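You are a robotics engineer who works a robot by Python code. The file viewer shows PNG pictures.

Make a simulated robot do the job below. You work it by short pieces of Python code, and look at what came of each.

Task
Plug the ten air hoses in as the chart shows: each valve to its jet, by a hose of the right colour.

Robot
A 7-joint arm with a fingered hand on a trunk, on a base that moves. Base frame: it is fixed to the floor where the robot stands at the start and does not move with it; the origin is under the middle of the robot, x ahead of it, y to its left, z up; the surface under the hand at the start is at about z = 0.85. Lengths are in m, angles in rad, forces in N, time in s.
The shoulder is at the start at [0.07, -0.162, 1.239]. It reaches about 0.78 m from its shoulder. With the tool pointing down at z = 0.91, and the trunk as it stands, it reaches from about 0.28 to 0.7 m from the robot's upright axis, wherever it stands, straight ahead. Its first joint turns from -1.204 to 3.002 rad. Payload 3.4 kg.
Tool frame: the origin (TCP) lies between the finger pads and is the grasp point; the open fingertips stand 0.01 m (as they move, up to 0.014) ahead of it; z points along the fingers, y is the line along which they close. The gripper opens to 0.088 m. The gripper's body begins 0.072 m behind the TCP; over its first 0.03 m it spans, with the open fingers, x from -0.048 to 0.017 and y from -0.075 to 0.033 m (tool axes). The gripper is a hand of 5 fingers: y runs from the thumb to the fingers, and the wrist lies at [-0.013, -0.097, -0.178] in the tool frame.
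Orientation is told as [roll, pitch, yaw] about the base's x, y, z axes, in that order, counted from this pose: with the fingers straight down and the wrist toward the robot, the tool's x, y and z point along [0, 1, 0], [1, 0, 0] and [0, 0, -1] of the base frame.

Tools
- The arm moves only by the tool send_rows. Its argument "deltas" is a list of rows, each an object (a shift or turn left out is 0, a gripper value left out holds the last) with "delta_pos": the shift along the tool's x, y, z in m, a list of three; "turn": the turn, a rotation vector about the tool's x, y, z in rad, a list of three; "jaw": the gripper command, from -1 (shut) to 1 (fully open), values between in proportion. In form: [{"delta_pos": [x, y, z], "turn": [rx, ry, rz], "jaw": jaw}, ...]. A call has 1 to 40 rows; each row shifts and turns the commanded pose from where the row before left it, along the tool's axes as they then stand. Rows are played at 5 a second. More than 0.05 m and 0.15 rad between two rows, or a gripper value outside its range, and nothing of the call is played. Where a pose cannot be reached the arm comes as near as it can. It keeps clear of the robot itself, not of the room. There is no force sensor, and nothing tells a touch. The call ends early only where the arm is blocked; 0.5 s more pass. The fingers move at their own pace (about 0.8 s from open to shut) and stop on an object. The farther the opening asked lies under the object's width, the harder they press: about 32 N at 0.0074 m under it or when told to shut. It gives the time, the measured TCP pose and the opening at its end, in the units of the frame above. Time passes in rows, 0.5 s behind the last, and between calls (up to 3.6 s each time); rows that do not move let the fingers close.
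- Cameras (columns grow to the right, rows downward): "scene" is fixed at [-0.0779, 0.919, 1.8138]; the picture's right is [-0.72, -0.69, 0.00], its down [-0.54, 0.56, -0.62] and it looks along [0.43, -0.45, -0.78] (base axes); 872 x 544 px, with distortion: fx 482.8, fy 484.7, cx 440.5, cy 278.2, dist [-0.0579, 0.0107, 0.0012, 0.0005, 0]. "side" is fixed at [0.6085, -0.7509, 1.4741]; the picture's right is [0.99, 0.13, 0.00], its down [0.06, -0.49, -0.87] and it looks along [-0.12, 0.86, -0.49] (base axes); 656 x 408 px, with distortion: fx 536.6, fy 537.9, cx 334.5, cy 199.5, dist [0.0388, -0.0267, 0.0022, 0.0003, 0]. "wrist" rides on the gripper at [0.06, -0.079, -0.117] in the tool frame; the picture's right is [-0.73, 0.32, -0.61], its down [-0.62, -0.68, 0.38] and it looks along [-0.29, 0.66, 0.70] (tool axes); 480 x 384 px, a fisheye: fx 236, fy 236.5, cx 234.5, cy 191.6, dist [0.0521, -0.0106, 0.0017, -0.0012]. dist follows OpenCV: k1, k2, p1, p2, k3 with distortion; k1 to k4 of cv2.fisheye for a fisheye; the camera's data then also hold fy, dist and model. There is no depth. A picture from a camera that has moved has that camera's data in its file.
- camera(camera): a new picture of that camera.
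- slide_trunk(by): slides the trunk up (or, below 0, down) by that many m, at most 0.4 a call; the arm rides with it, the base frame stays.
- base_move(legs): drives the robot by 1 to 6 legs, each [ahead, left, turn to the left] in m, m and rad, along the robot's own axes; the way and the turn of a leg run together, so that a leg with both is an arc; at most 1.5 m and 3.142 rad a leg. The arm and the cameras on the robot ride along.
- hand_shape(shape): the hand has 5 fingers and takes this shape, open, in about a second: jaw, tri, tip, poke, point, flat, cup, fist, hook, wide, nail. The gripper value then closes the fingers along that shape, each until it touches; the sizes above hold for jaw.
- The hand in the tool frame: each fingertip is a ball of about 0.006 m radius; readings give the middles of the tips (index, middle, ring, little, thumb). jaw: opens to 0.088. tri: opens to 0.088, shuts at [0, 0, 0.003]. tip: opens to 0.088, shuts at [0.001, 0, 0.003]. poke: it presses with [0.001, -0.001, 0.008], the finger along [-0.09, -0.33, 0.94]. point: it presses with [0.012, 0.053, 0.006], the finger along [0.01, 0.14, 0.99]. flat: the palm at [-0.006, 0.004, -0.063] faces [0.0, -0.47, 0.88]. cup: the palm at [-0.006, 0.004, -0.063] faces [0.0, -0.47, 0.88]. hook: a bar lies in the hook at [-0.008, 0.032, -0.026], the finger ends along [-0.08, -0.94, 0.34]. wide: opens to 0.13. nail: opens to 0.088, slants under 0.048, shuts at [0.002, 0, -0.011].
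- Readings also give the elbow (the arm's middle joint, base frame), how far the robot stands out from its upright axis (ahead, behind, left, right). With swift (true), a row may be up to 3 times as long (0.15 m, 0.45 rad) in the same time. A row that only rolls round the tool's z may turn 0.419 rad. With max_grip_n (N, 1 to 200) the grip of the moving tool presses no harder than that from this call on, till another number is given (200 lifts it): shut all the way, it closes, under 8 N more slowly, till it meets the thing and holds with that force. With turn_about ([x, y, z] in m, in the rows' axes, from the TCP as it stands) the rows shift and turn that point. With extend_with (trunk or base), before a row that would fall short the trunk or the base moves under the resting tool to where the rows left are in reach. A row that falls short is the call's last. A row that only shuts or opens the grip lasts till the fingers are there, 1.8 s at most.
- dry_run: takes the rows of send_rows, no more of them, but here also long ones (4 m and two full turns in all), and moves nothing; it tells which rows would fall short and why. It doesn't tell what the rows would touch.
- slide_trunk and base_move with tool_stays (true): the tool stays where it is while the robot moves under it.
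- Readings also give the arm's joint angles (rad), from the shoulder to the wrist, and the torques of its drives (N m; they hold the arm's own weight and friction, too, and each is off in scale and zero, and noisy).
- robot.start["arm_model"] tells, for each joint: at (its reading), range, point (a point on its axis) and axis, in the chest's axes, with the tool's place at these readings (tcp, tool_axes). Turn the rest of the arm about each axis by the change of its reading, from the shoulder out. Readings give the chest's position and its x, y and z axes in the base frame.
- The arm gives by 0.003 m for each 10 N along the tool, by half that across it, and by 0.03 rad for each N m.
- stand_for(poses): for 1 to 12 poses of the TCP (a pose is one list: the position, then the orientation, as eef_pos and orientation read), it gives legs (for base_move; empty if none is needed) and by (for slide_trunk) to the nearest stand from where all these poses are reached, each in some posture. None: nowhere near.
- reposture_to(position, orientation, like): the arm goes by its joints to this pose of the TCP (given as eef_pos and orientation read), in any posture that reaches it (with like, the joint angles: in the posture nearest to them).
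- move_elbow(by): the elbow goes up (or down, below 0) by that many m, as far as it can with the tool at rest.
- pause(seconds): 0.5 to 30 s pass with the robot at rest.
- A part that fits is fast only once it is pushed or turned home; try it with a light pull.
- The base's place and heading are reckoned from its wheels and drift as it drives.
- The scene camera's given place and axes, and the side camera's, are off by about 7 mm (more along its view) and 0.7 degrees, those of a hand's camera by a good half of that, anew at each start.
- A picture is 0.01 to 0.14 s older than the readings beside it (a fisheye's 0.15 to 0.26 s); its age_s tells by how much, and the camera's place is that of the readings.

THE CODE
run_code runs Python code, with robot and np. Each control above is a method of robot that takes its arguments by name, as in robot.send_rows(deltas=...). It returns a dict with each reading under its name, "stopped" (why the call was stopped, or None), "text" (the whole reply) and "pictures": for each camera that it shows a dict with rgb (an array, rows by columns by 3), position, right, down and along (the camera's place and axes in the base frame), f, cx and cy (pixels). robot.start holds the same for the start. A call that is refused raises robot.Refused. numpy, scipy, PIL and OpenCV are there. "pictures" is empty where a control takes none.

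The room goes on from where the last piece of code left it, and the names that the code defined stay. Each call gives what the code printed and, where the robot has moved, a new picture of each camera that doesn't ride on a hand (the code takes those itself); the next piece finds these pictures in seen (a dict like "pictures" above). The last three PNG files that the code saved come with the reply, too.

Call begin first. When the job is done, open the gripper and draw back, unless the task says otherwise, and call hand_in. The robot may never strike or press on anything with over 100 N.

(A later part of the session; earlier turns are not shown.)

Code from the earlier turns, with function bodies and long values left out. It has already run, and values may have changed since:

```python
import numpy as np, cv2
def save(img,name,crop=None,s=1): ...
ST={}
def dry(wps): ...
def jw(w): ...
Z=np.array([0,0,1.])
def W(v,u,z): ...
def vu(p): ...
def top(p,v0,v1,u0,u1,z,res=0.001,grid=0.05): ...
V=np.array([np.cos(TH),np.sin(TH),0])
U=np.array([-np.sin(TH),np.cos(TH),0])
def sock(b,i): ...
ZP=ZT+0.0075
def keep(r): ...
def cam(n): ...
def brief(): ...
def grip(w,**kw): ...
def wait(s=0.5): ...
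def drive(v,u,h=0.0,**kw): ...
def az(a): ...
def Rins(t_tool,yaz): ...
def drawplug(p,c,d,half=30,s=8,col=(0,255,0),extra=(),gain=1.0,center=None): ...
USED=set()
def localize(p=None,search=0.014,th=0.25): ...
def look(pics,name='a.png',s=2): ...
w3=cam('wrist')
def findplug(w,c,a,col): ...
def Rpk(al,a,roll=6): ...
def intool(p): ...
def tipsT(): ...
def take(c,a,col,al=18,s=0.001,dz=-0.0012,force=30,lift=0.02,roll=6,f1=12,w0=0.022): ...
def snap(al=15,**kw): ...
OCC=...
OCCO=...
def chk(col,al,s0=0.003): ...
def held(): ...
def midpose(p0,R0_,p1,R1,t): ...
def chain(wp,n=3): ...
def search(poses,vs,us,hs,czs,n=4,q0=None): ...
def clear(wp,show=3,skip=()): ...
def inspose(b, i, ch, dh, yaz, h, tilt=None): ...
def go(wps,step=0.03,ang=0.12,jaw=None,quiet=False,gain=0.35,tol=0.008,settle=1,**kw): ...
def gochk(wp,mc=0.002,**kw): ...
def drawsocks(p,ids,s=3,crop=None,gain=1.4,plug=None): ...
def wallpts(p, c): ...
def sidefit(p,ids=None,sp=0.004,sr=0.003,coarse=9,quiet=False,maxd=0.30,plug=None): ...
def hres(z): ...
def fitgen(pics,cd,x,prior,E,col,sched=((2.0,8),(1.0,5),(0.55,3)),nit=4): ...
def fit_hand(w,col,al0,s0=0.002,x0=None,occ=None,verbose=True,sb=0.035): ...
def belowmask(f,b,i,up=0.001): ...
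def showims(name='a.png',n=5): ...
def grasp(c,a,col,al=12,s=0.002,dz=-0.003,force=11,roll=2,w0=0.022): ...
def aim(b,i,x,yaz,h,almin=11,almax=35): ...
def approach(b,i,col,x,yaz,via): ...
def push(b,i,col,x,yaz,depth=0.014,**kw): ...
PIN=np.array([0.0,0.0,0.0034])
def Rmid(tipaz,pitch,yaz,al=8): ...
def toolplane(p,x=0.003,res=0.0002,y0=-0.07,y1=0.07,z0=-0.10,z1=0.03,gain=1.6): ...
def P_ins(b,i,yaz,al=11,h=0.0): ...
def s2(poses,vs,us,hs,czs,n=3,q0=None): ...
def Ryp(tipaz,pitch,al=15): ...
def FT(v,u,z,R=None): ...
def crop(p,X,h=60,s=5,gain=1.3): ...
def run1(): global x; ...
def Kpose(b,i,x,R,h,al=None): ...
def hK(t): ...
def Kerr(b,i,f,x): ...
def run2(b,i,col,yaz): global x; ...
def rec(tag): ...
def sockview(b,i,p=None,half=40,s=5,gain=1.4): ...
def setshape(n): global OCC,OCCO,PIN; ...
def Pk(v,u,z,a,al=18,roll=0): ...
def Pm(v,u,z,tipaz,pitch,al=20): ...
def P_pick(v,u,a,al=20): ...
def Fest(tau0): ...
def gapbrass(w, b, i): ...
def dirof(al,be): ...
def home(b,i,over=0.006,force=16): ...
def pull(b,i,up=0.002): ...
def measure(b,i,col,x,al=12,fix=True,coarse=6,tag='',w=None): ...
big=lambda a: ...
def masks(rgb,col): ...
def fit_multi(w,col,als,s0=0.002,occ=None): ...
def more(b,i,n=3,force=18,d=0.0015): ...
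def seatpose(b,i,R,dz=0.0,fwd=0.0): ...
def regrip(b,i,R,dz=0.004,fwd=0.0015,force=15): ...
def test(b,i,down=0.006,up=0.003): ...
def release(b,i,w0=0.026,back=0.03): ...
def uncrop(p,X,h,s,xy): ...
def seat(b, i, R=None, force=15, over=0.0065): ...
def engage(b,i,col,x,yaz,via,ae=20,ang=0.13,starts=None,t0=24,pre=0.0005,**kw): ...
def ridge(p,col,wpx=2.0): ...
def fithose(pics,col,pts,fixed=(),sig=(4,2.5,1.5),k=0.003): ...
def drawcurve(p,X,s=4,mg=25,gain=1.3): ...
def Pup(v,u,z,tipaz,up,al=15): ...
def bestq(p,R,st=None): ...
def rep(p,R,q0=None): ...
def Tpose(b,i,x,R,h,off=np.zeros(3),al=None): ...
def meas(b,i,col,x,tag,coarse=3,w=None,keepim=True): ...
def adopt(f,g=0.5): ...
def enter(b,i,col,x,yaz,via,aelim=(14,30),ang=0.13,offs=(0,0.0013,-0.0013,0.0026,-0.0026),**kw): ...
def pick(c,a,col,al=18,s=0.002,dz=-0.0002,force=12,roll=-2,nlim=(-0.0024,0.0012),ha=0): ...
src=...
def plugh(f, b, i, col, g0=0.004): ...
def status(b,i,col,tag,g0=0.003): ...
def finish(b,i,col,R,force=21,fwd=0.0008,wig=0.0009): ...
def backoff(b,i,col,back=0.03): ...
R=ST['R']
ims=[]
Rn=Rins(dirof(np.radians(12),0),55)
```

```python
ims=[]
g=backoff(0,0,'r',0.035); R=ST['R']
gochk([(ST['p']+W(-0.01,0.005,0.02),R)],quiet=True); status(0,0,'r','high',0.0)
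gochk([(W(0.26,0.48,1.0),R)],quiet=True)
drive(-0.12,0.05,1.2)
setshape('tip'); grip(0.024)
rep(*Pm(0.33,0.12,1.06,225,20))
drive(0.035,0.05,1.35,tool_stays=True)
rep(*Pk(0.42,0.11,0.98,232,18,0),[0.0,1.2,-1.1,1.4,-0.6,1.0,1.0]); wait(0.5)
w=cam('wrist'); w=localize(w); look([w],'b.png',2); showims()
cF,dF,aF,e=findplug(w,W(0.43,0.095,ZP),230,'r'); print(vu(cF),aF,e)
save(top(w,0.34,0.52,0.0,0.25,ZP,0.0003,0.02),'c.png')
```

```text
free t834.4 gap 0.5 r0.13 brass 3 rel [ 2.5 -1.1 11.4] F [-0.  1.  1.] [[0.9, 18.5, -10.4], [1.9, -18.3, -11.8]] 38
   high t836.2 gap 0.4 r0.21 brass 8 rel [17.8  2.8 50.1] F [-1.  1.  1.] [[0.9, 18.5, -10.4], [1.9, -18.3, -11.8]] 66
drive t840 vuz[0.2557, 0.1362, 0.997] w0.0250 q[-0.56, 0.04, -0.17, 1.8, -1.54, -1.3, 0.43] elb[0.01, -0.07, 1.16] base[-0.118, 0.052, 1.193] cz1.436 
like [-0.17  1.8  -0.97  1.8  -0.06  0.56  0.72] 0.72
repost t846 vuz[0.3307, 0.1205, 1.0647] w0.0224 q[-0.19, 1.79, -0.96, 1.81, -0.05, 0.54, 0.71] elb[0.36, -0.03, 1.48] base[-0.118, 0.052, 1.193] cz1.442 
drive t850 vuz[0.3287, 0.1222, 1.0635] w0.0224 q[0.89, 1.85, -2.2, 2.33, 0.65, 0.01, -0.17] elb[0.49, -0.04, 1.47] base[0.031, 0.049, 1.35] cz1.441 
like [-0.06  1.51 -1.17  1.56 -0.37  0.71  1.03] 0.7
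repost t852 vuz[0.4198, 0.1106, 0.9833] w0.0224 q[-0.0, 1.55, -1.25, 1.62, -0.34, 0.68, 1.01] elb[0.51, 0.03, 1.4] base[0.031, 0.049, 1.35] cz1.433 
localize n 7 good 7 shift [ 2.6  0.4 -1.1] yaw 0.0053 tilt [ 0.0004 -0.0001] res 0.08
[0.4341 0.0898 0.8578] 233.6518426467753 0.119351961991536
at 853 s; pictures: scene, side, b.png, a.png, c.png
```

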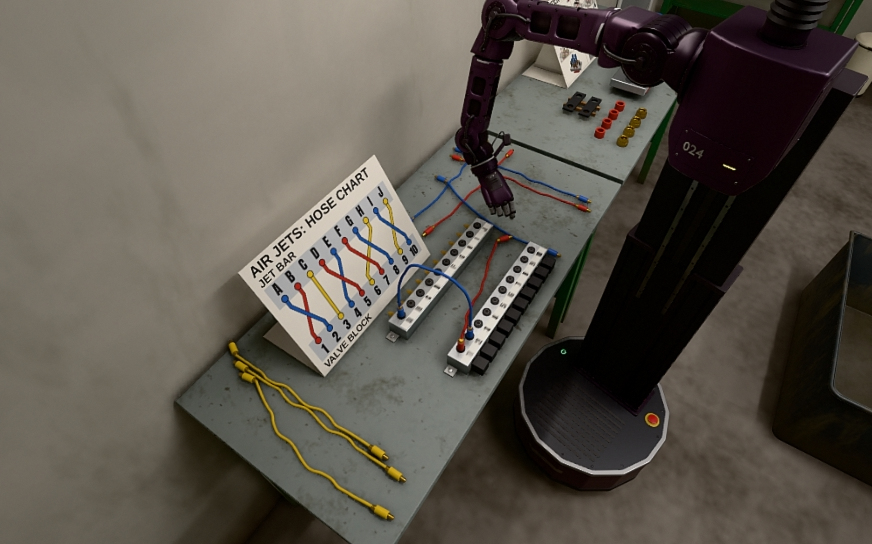

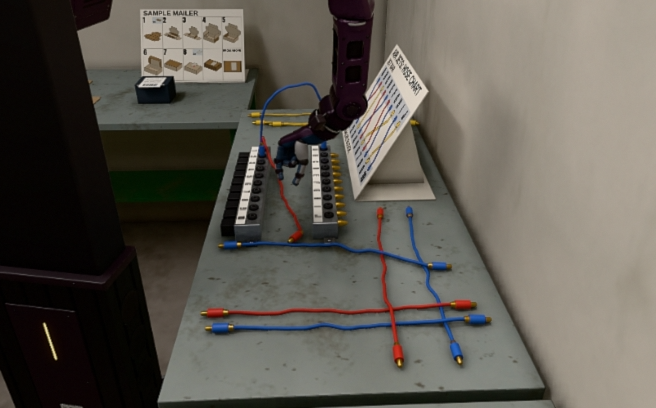

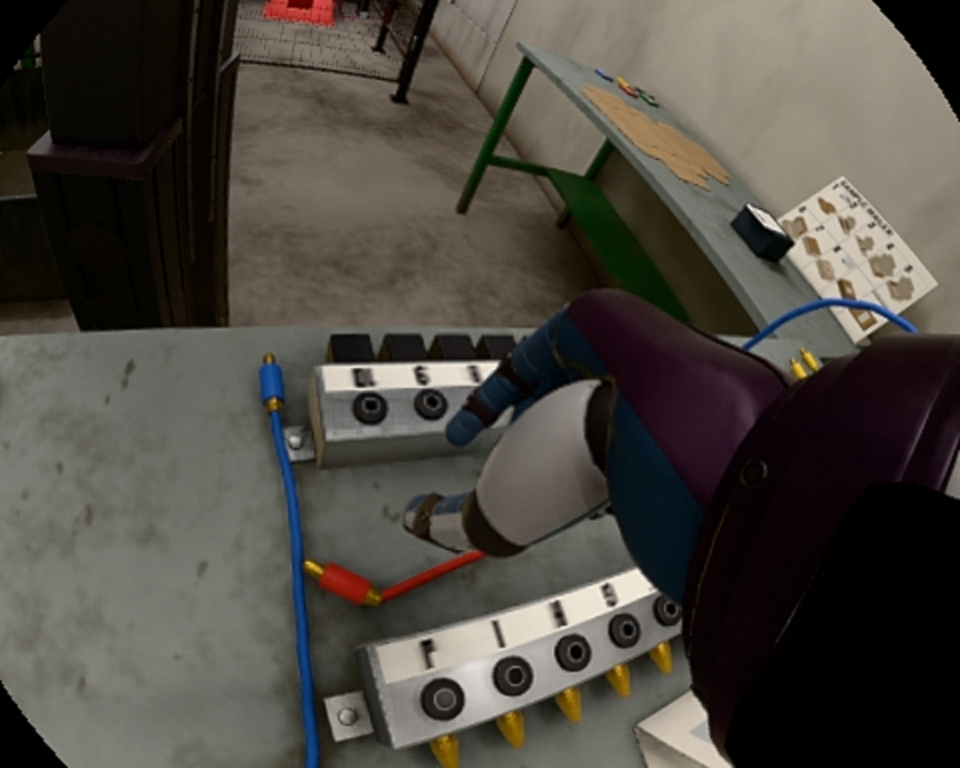

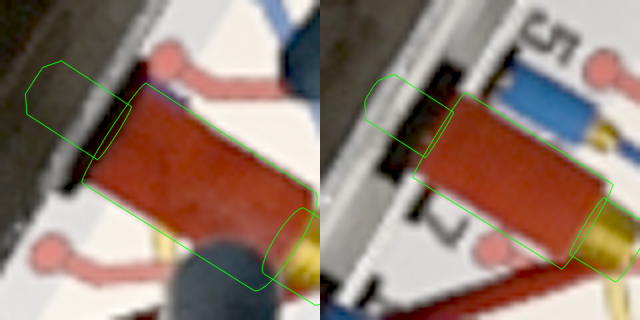

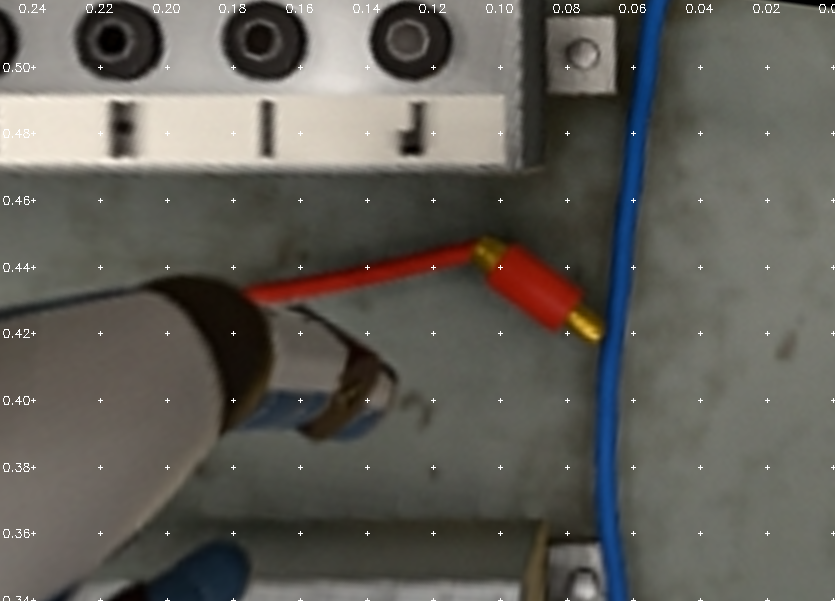

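```python
src='''
def tocatch(b,i,col,depth=0.0075):
    p,R=ST['home']; go([(p+(0.012-depth-0.002)*Z,R)],step=0.002,quiet=True,gain=0); g,f,good,rel=status(b,i,col,'catch',0.005)
    go([(ST['p']+0.002*Z,R)],quiet=True,gain=0,settle=0); grip(0.024); return g
'''
open('/workdir/runs/start0/lib30.py','w').write(src); exec(src)
ims=[]
via=[Pm(0.43,0.10,0.90,230,8),Pm(0.45,0.18,0.945,222,40),Pm(0.48,0.29,0.96,213,70),Pm(0.50,0.37,0.955,210,85)]
pth=[Pk(*vu(cF),aF,18,-2)]+via+[P_ins(1,1,120,18)]
t=dry(pth); print(t[:200]); assert t.startswith('every') and clear(pth)>0.002
try:
    gochk([Pk(0.434,0.09,0.92,aF,18,-2)],quiet=True)
    x=pick(cF,aF,'r',roll=-2,s=0.002,dz=-0.0003)
    ok,x=enter(1,1,'r',x,120,via); print(ok)
    if ok: tocatch(1,1,'r')
finally:
    showims(); w=cam('wrist'); look([w],'b.png',2); print(brief())
```

```text
every row is in reach
fingertips at the last pose, as now bent (base frame): [[0.416, 0.512, 0.909], [0.399, 0.47, 0.93], [0.399, 0.466, 0.944], [0.398, 0.464, 0.955], [0.439, 0.482, 0.909]]
clear [('jet', 4, 'ldip', '0/29'), ('table', 11, 'idip', '0/29'), ('jsock', 13, 'idip', '29/29')]
t855 vuz[0.4374, 0.0941, 0.8788] w0.0224 q[0.01, 1.2, -1.26, 1.12, -0.41, 0.81, 0.93] elb[0.48, 0.04, 1.3] base[0.034, 0.047, 1.355] cz1.433  err [ 2.1  1.6 -1.8] 0.005
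plug [0.4369 0.0885 0.8578] 233.5 res 0.078 moved [ 2.8 -1.3 -0. ]
hand s,n,y [ 1.8 -1.9  0.1] al,be [20.7 -0.3] res 0.07 w 0.0117
   t859.1 [[-0.2, 12.1, 3.9], [-6.7, -1.9, -48.7], [0.6, -11.5, 1.7]]
   hover t863.2 [ 0.4  1.  -0. ] [24. -1.] r0.10 e [ 2.4  4.2 11.2] ray 4.8 side -0.0 tilt [3. 1.] 71 [ 0.4 -0.6 -1.4]
   servo t864.0 [0.2 0.8 0. ] [24. -1.] r0.11 e [ 0.5 -0.8  6.3] ray -0.4 side -0.8 tilt [ 1. -0.] 69 [-0.5  3.   1. ]
   servo t864.7 [ 0.2  1.2 -0. ] [24. -1.] r0.11 e [ 1.4 -1.4  2. ] ray -0.6 side -1.9 tilt [0. 0.] 77 [ 0.2  0.3 -1.3]
   servo t865.1 [0.3 1.2 0. ] [24. -1.] r0.12 e [ 0.9 -1.2  1.8] ray -0.6 side -1.4 tilt [1. 0.] 71 [ 0.5 -0.1 -1. ]
   servo t865.6 [ 0.2  1.3 -0. ] [23. -1.] r0.11 e [-0.2 -0.5  1.8] ray -0.5 side -0.0 tilt [-0. -0.] 71 [ 1.  -0.1 -1.2]
   touch t866.7 [-1.6  1.2 -0. ] [28. -1.] r0.13 e [-0.3  1.8  1.1] ray 1.4 side 1.2 tilt [3. 2.] 63 [-1.1  0.8 -0. ]
      F [-0. -1. -2.] brass 146
   servo t867.7 [-0.8  2.2 -0.2] [25. -2.] r0.13 e [-0.8  1.4  4. ] ray 0.8 side 1.4 tilt [ 1. -0.] 75 [-0.1  0.7 -0.2]
   servo t868.2 [-0.2  1.8 -0.1] [21. -1.] r0.12 e [-2.   0.9  3.2] ray -0.2 side 2.2 tilt [-2. -1.] 70 [-2.3  1.2  0.1]
   servo t868.8 [-0.1  2.1 -0.1] [21. -1.] r0.13 e [0.4 0.7 2.1] ray 0.9 side 0.0 tilt [-3. -2.] 71 [-1.6  0.7 -0.2]
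   touch t869.8 [-1.8  1.5 -0. ] [22. -0.] r0.14 e [1.8 0.8 0.5] ray 1.5 side -1.2 tilt [-2. -0.] 61 [ 0.6 -0.3 -0.1]
      F [-0. -3. -1.] brass 130
   servo t870.9 [-1.2  2.3 -0.1] [25. -1.] r0.14 e [4.7 1.1 2.3] ray 3.2 side -3.6 tilt [1. 1.] 63 [-0.2  1.1 -0.5]
   servo t871.5 [-0.6  2.6 -0.1] [21. -0.] r0.14 e [0.7 0.  1.8] ray 0.4 side -0.6 tilt [-3. -1.] 76 [ 2.3  1.  -0.8]
   servo t872.3 [-0.6  2.6 -0.1] [21. -0.] r0.14 e [-2.4 -2.2  1.2] ray -3.1 side 1.0 tilt [-3. -1.] 68 [ 0.5  0.9 -0.8]
   servo t872.8 [-0.6  2.6 -0.1] [21. -0.] r0.13 e [-2.7 -2.5  1.5] ray -3.5 side 1.1 tilt [-3. -1.] 72 [-2.   0.3 -1.4]
   touch t874.5 [-0.9  2.6 -0.1] [20.  0.] r0.15 e [ 1.   0.3 -0.1] ray 0.8 side -0.7 tilt [-4. -1.] 71 [-0.7  0.8  0.3]
   touch t875.4 [-2.4  2.2 -0.1] [21. -0.] r0.17 e [1.2 1.  0.1] ray 1.4 side -0.5 tilt [-2. -1.] 64 [-0.9  0.7 -0.5]
      F [-1. -2. -1.] brass 145
   servo t876.6 [-0.6  2.4  0. ] [7. 0.] r0.11 e [-4.1 -1.6  3.1] ray -3.4 side 2.7 tilt [-15.  -7.] 78 [-0.4 -0.1 -1.4]
   servo t877.3 [-0.2  2.7 -0. ] [4. 0.] r0.12 e [ 0.4 -0.4  1.6] ray -0.2 side -0.6 tilt [-17.  -9.] 71 [-0.7  0.7 -0.7]
   servo t878.2 [-0.3  2.7 -0. ] [5. 1.] r0.11 e [1.4 2.4 2.8] ray 2.8 side -0.1 tilt [-17.  -8.] 69 [ 0.5  1.  -0.3]
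   touch t880.1 [-5.6 10.  -0.5] [16.  3.] r0.37 e [4.1 4.1 2.5] ray 5.6 side -1.5 tilt [-8. -1.] 68 [-0.2 -0.4 -0.5]
      F [ 1.  1. -1.] brass 0
   servo t881.4 [-10.4  10.5  -0.6] [40.  0.] r0.29 e [10.   6.3 17.3] ray 10.5 side -5.5 tilt [13.  9.] 74 [-0.5  1.5 -0.5]
grip or fit not good
False
t881 vuz[0.5, 0.4181, 0.9258] w0.0000 q[-0.13, 0.37, 0.03, 1.21, 0.2, 0.13, -1.1] elb[0.32, 0.05, 1.15] base[0.034, 0.047, 1.355] cz1.433
at 881 s; pictures: scene, side, a.png, b.png
```

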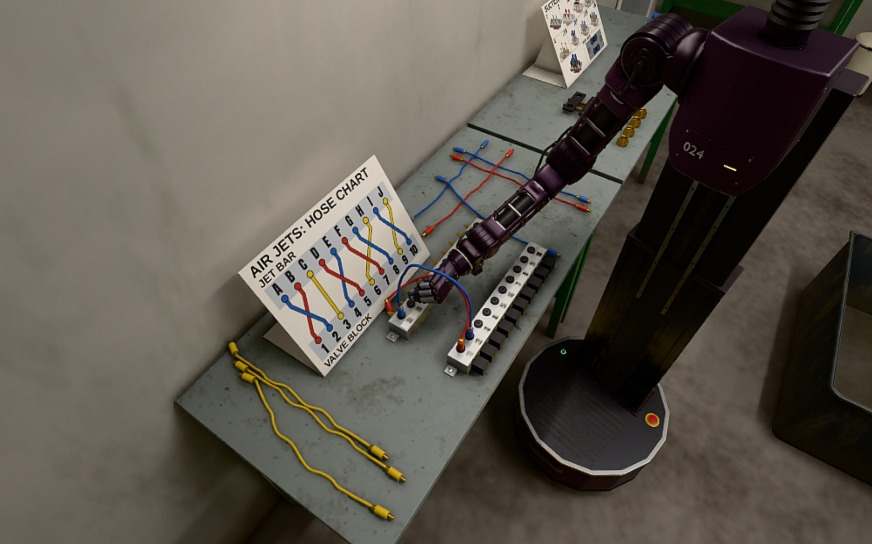

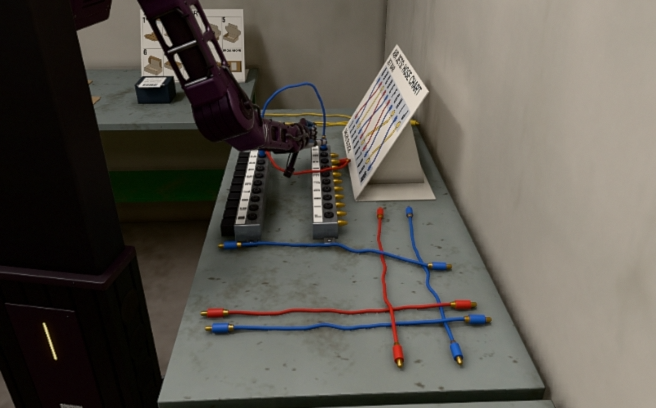

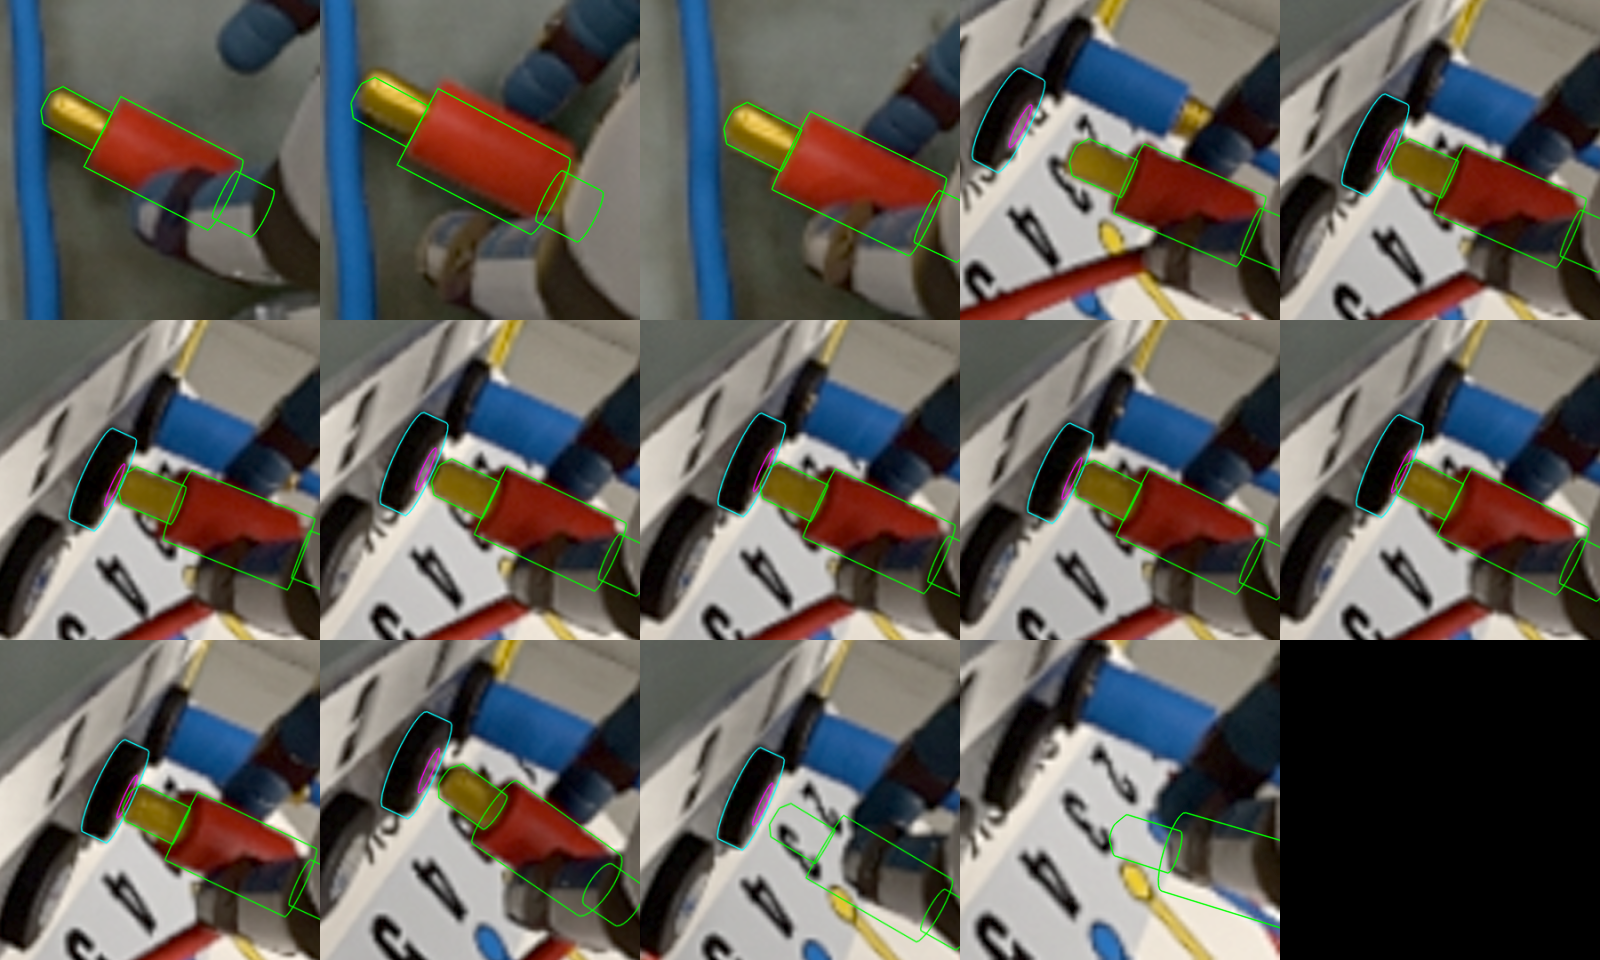

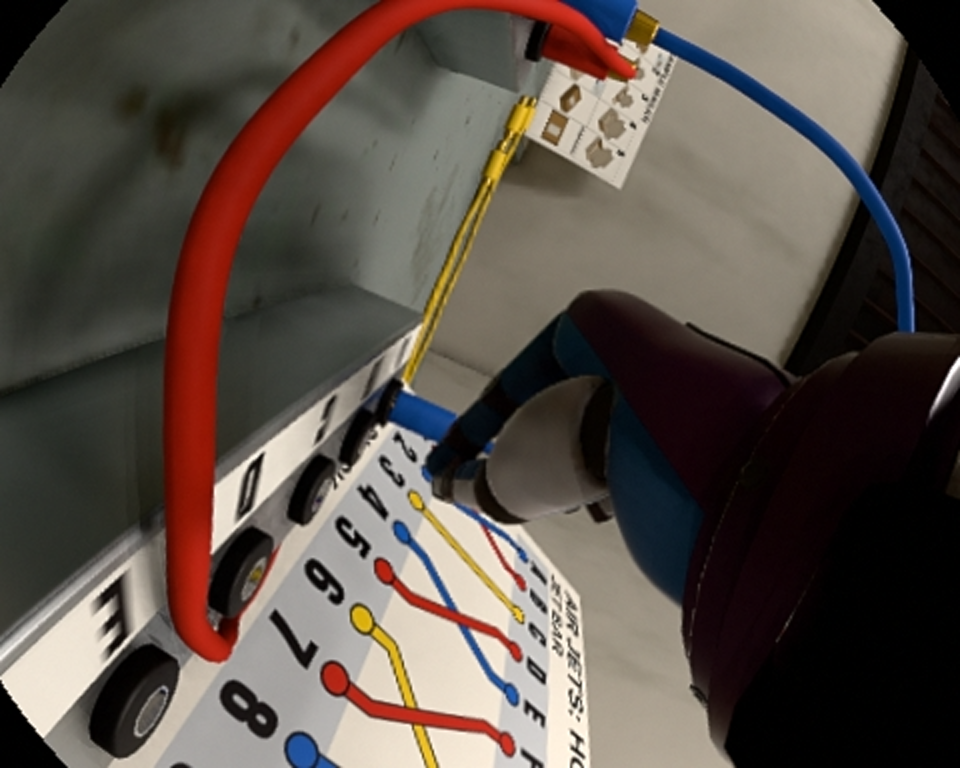

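```python
R=ST['R']; gochk([(ST['p']+W(-0.01,-0.02,0.03),R),(ST['p']+W(-0.04,-0.10,0.09),R),Pm(0.42,0.24,1.05,200,30)],jaw=jw(0.024),settle=3)
w=cam('wrist'); w=localize(w); sc=cam('scene'); sd=cam('side'); look([w],'a.png',3)
save(np.hstack([crop(sc,W(0.47,0.40,0.89),80,6),crop(sd,W(0.47,0.38,0.89),80,6)]),'b.png')
```

```text
t886 vuz[0.4195, 0.2372, 1.0576] w0.0214 q[-0.85, 0.68, 0.54, 2.23, 1.04, -0.91, -0.62] elb[0.38, -0.11, 1.26] base[0.034, 0.047, 1.355] cz1.432  err [ 0.2 -3.2  4.6] 0.003
localize n 12 good 12 shift [-0.2 -0.7 -0.6] yaw 0.0002 tilt [ 0.0011 -0.0004] res 0.11
at 886 s; pictures: scene, side, a.png, b.png
```

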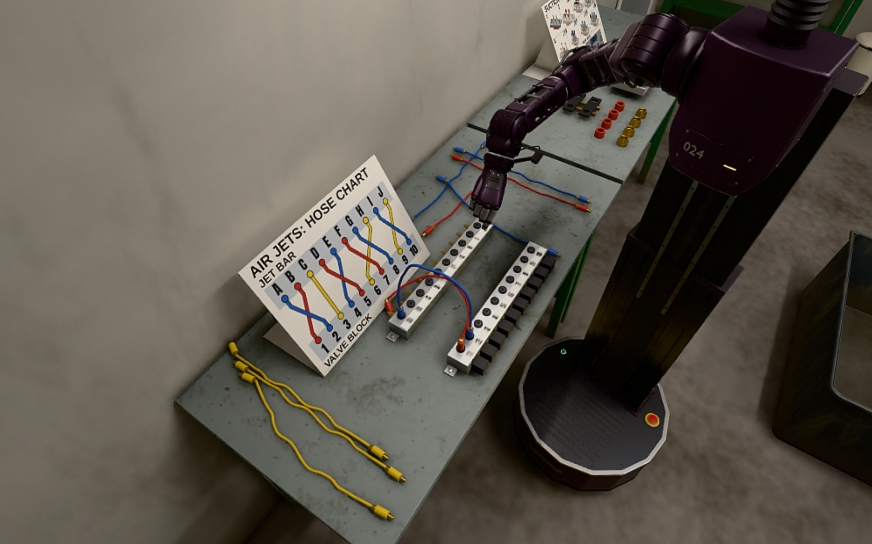

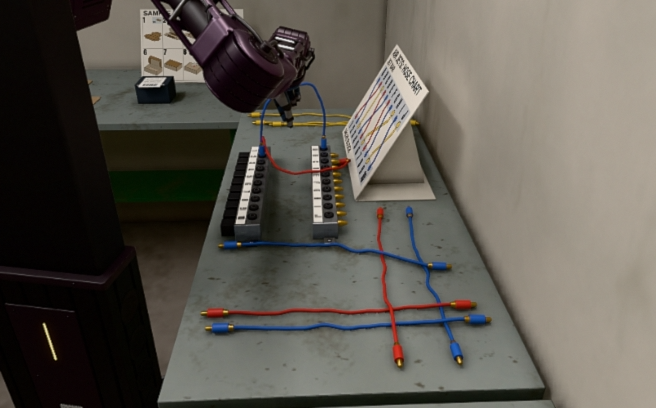

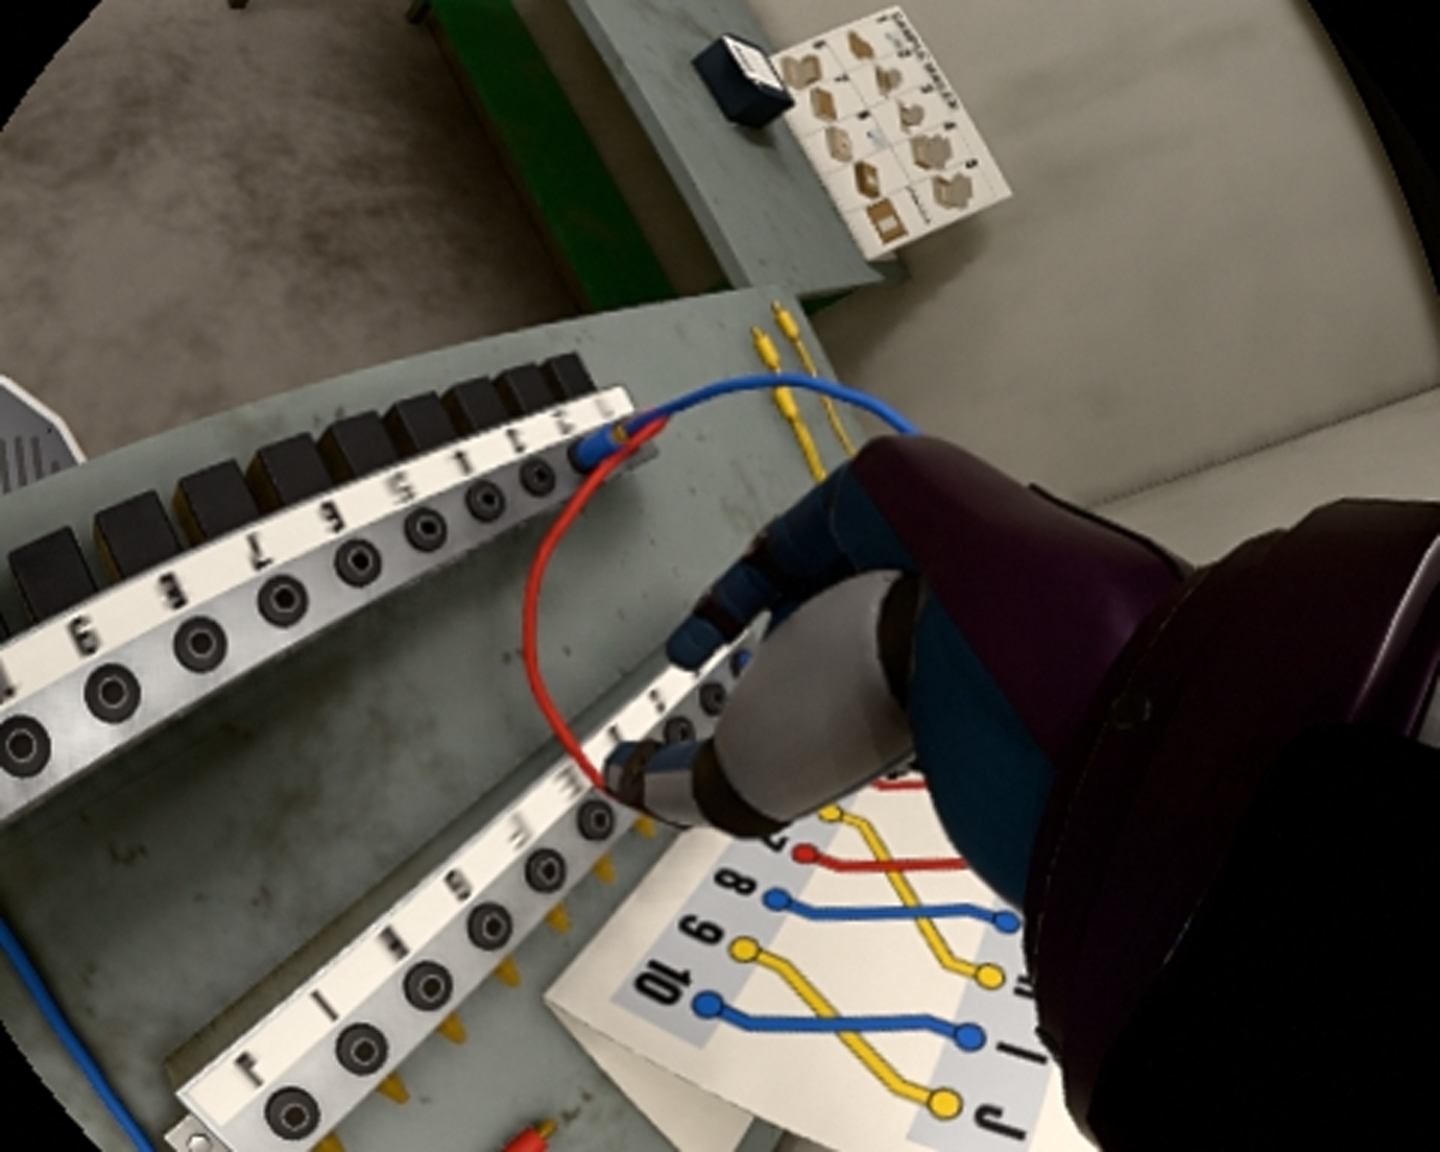

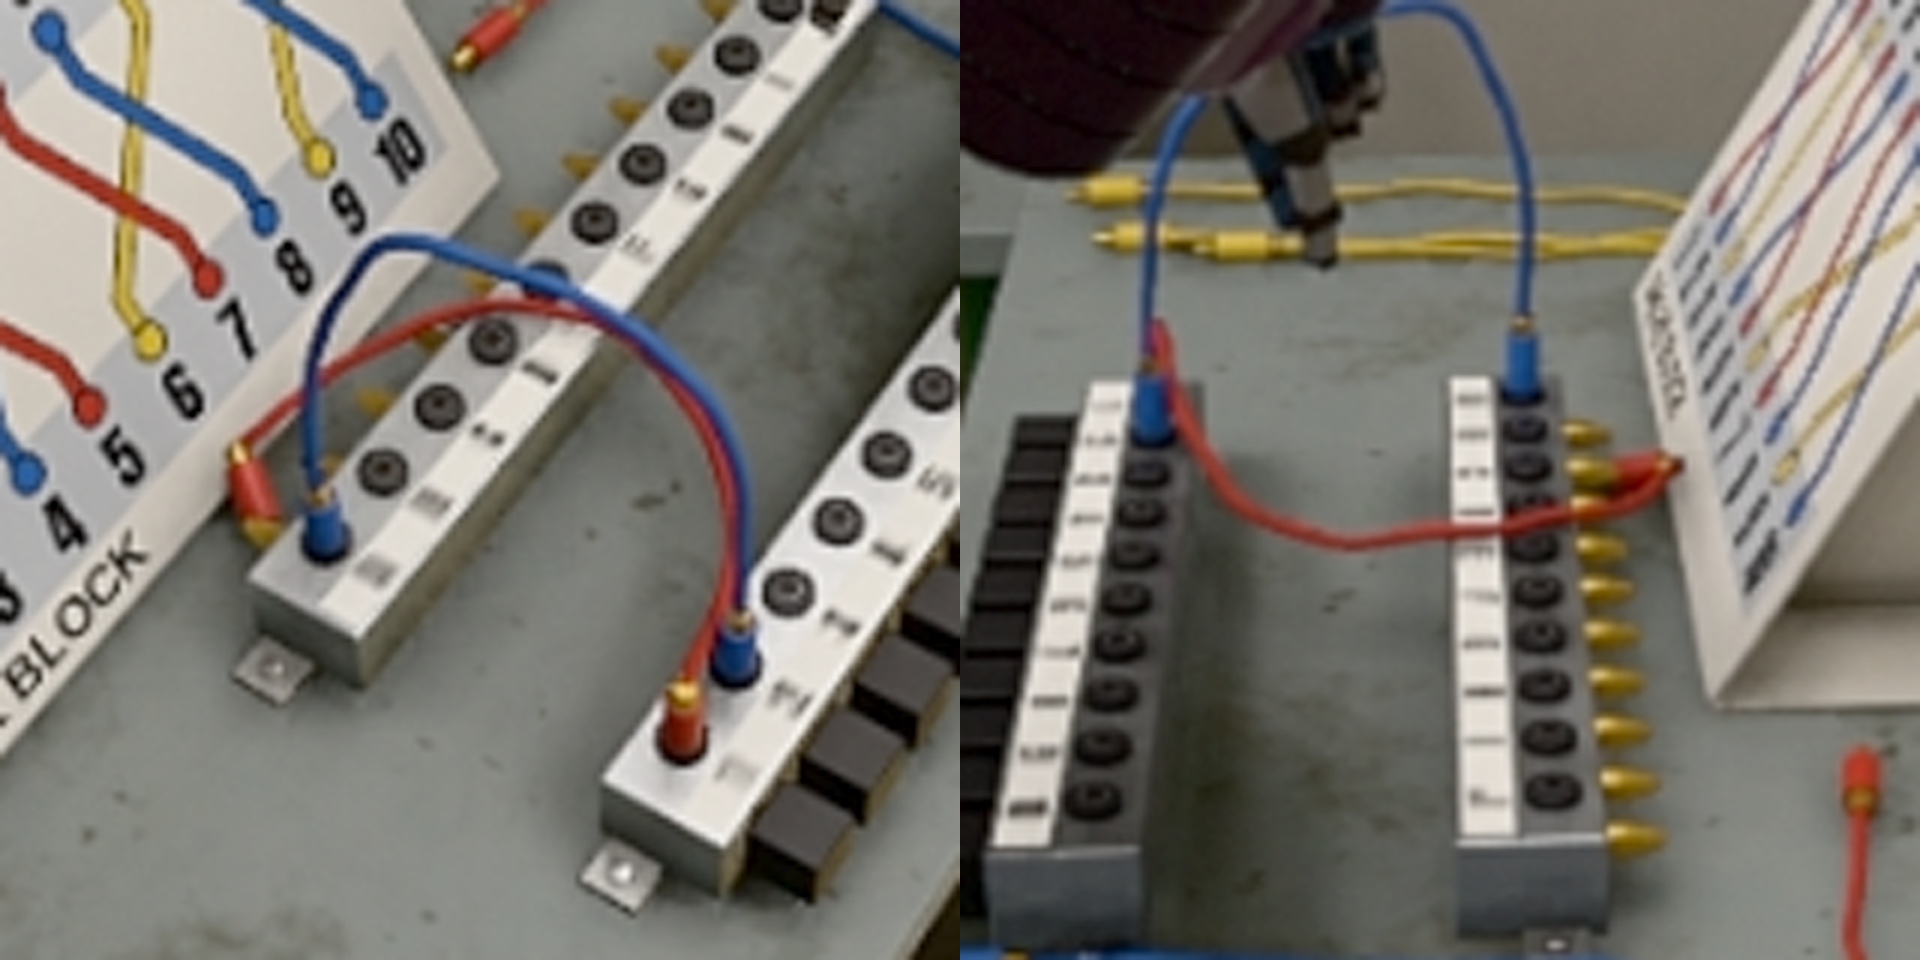

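```python
X,P=fithose([w,sc,sd],'r',[(0.355,0.41,0.915),(0.37,0.37,0.905),(0.40,0.335,0.895),(0.45,0.32,0.893),(0.50,0.328,0.895),(0.54,0.37,0.885)])
print(vu(P).round(4)); save(np.hstack([drawcurve(p,X) for p in (w,sc,sd)]),'a.png')
Xv=vu(X); k=np.argmin(abs(Xv[:,0]-0.425)); h0=Xv[k]; tg=Xv[k+1]-Xv[k-1]; print(h0,np.degrees(np.arctan2(tg[1],tg[0])))
ring=[Pk(h0[0],h0[1],h0[2]+0.03,165,0,0),Pk(h0[0],h0[1],h0[2]-0.012,165,0,0),Pk(0.44,0.31,0.95,160,0,0),Pk(0.445,0.25,0.975,140,0,0),Pk(0.43,0.19,0.96,115,0,0),Pk(0.415,0.17,0.89,100,0,0)]
clear(ring); o=s2(ring,[-0.1,0.03],[0.05,0.15],[0.5,0.9,1.35],[1.35,1.44],n=4)
```

```text
[[0.3569 0.4058 0.9169]
 [0.3774 0.3667 0.8958]
 [0.4069 0.3339 0.8899]
 [0.4485 0.3151 0.8947]
 [0.4989 0.3219 0.8986]
 [0.5376 0.3537 0.8901]]
[0.426  0.322  0.8916] -24.99068185994176
clear [('jet', 22, 'lpip', '3/23'), ('jsock', 30, 'lpip', '3/23'), ('valve', 31, 'thip', '23/23')]
   0.57 [-0.1   0.15  0.9   1.44] [0.9, 0.9, -1.9, 1.2, 0.3, -0.0, 1.1] [0.3, 1.1, -1.3, 1.5, -0.1, -0.8, 2.1] elb [0.3, -0.02, 1.28]
   0.53 [-0.1   0.05  1.35  1.44] [0.4, 1.2, -1.2, 1.2, 0.2, -0.0, 1.3] [-0.4, 1.1, -0.6, 1.5, -0.0, -0.9, 2.2] elb [0.32, -0.01, 1.28]
   0.43 [-0.1   0.15  0.9   1.35] [0.8, 1.2, -1.5, 1.6, 1.1, -0.3, 0.2] [0.3, 1.3, -1.3, 1.9, 0.1, -1.0, 2.0] elb [0.32, -0.04, 1.26]
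   0.43 [-0.1   0.05  1.35  1.35] [-0.1, 1.4, -0.6, 1.6, 0.9, -0.3, 0.5] [-0.1, 1.5, -1.1, 1.9, 0.1, -1.0, 2.5] elb [0.37, 0.03, 1.3]
at 886 s; pictures: a.png
```

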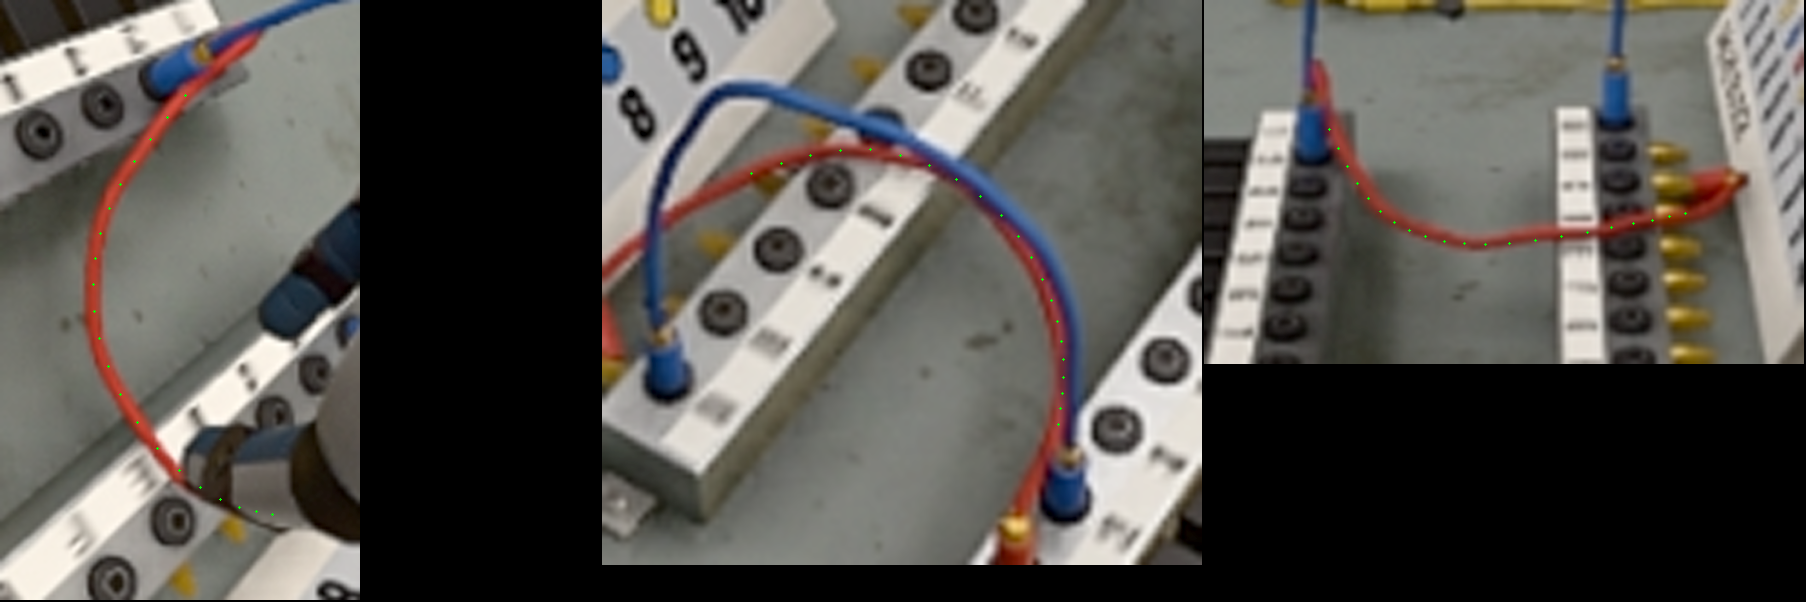

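```python
ims=[]
drive(-0.08,0.10,1.15,tool_stays=True)
rep(*Pk(0.426,0.30,1.0,158,0,0),[0.5,1.3,-1.3,1.5,0.4,-0.1,1.1]); grip(0.03); wait(0.5)
w=cam('wrist'); w=localize(w)
gochk([Pk(0.426,0.322,0.93,158,0,0),Pk(0.426,0.322,0.880,158,0,0)+(0.01,)],settle=2); w1=cam('wrist'); ims.append(crop(w1,ST['p'],50,4))
grip(0.0,max_grip_n=8); wait(0.5); w2=cam('wrist'); ims.append(crop(w2,ST['p'],50,4)); print(ST['r']['grip_width'])
gochk([Pk(0.435,0.315,0.95,158,0,0),Pk(0.445,0.27,0.98,145,0,0)],step=0.015,settle=2); w3=cam('wrist'); ims.append(crop(w3,ST['p'],50,4))
showims(); look([w3],'b.png',2)
```

```text
drive t889 vuz[0.4208, 0.2408, 1.0572] w0.0214 q[-0.65, 0.95, 0.46, 1.84, 1.46, -0.91, -1.03] elb[0.31, -0.08, 1.28] base[-0.074, 0.095, 1.163] cz1.432 
like [ 0.35  1.38 -1.14  1.76  0.36 -0.38  1.14] 0.75
repost t892 vuz[0.4263, 0.3023, 1.0023] w0.0214 q[0.23, 1.38, -1.02, 1.77, 0.35, -0.38, 1.12] elb[0.39, 0.01, 1.36] base[-0.074, 0.095, 1.163] cz1.434 
localize n 11 good 11 shift [-1.2  0.3 -0.3] yaw -0.002 tilt [ 0.0005 -0.0008] res 0.06
t896 vuz[0.4264, 0.3179, 0.8847] w0.0265 q[0.28, 1.02, -1.1, 1.27, 0.25, -0.21, 1.07] elb[0.35, 0.06, 1.26] base[-0.076, 0.097, 1.161] cz1.434  err [ 0.1 -4.7  1.7] 0.01
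0.0
t900 vuz[0.4368, 0.2837, 0.9799] w0.0000 q[0.04, 1.34, -0.88, 1.74, 0.14, -0.47, 1.46] elb[0.38, 0.0, 1.34] base[-0.076, 0.097, 1.161] cz1.435  err [-8.5 13.2 -3.1] 0.017

Traceback (most recent call last):
  File "code146", line 7, in <module>
    gochk([Pk(0.435,0.315,0.95,158,0,0),Pk(0.445,0.27,0.98,145,0,0)],step=0.015,settle=2); w3=cam('wrist'); ims.append(crop(w3,ST['p'],50,4))
    ~~~~~^^^^^^^^^^^^^^^^^^^^^^^^^^^^^^^^^^^^^^^^^^^^^^^^^^^^^^^^^^^^^^^^^^^^^^^^^^^^^^^^
Stop
at 901 s; pictures: scene, side
```

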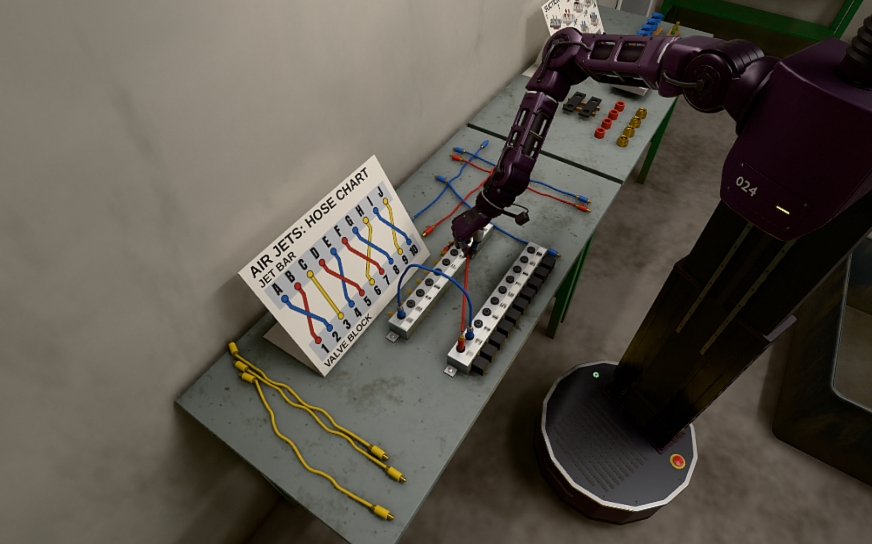

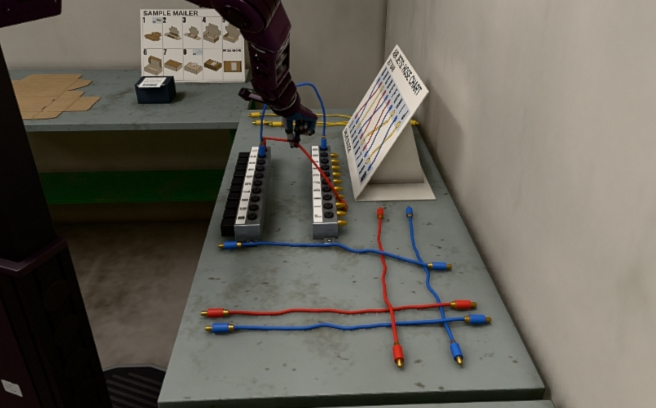

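```python
import time,os,glob
fs=sorted(glob.glob('/workdir/runs/start0/lib*.py'),key=os.path.getmtime)
print([(os.path.basename(f),os.path.getsize(f)) for f in fs])
txt=''
for f in fs:
    txt+='#### '+os.path.basename(f)+'\n'+open(f).read()+'\n'
open('/workdir/runs/start0/all_libs.txt','w').write(txt)
print(len(txt),txt.count('\n'))
print(os.getcwd())
```

```text
[('lib.py', 2876), ('lib2.py', 1947), ('lib3.py', 1538), ('lib4.py', 784), ('lib5.py', 1080), ('lib6.py', 1705), ('lib8.py', 3782), ('lib7.py', 4086), ('lib9.py', 1115), ('lib10.py', 2871), ('lib11.py', 2845), ('lib12.py', 1278), ('lib13.py', 3029), ('lib14.py', 2162), ('lib15.py', 2618), ('lib16.py', 1726), ('lib17.py', 3513), ('lib18.py', 4717), ('lib19.py', 4083), ('lib20.py', 614), ('lib21.py', 1785), ('lib22.py', 1134), ('lib23.py', 1002), ('lib24.py', 1779), ('lib25.py', 1923), ('lib26.py', 529), ('lib27.py', 358), ('lib28.py', 4723), ('lib29.py', 2796), ('lib30.py', 243)]
65081 1107
/workdir/runs/start0
at 901 s; pictures: none, as the robot has not moved
```

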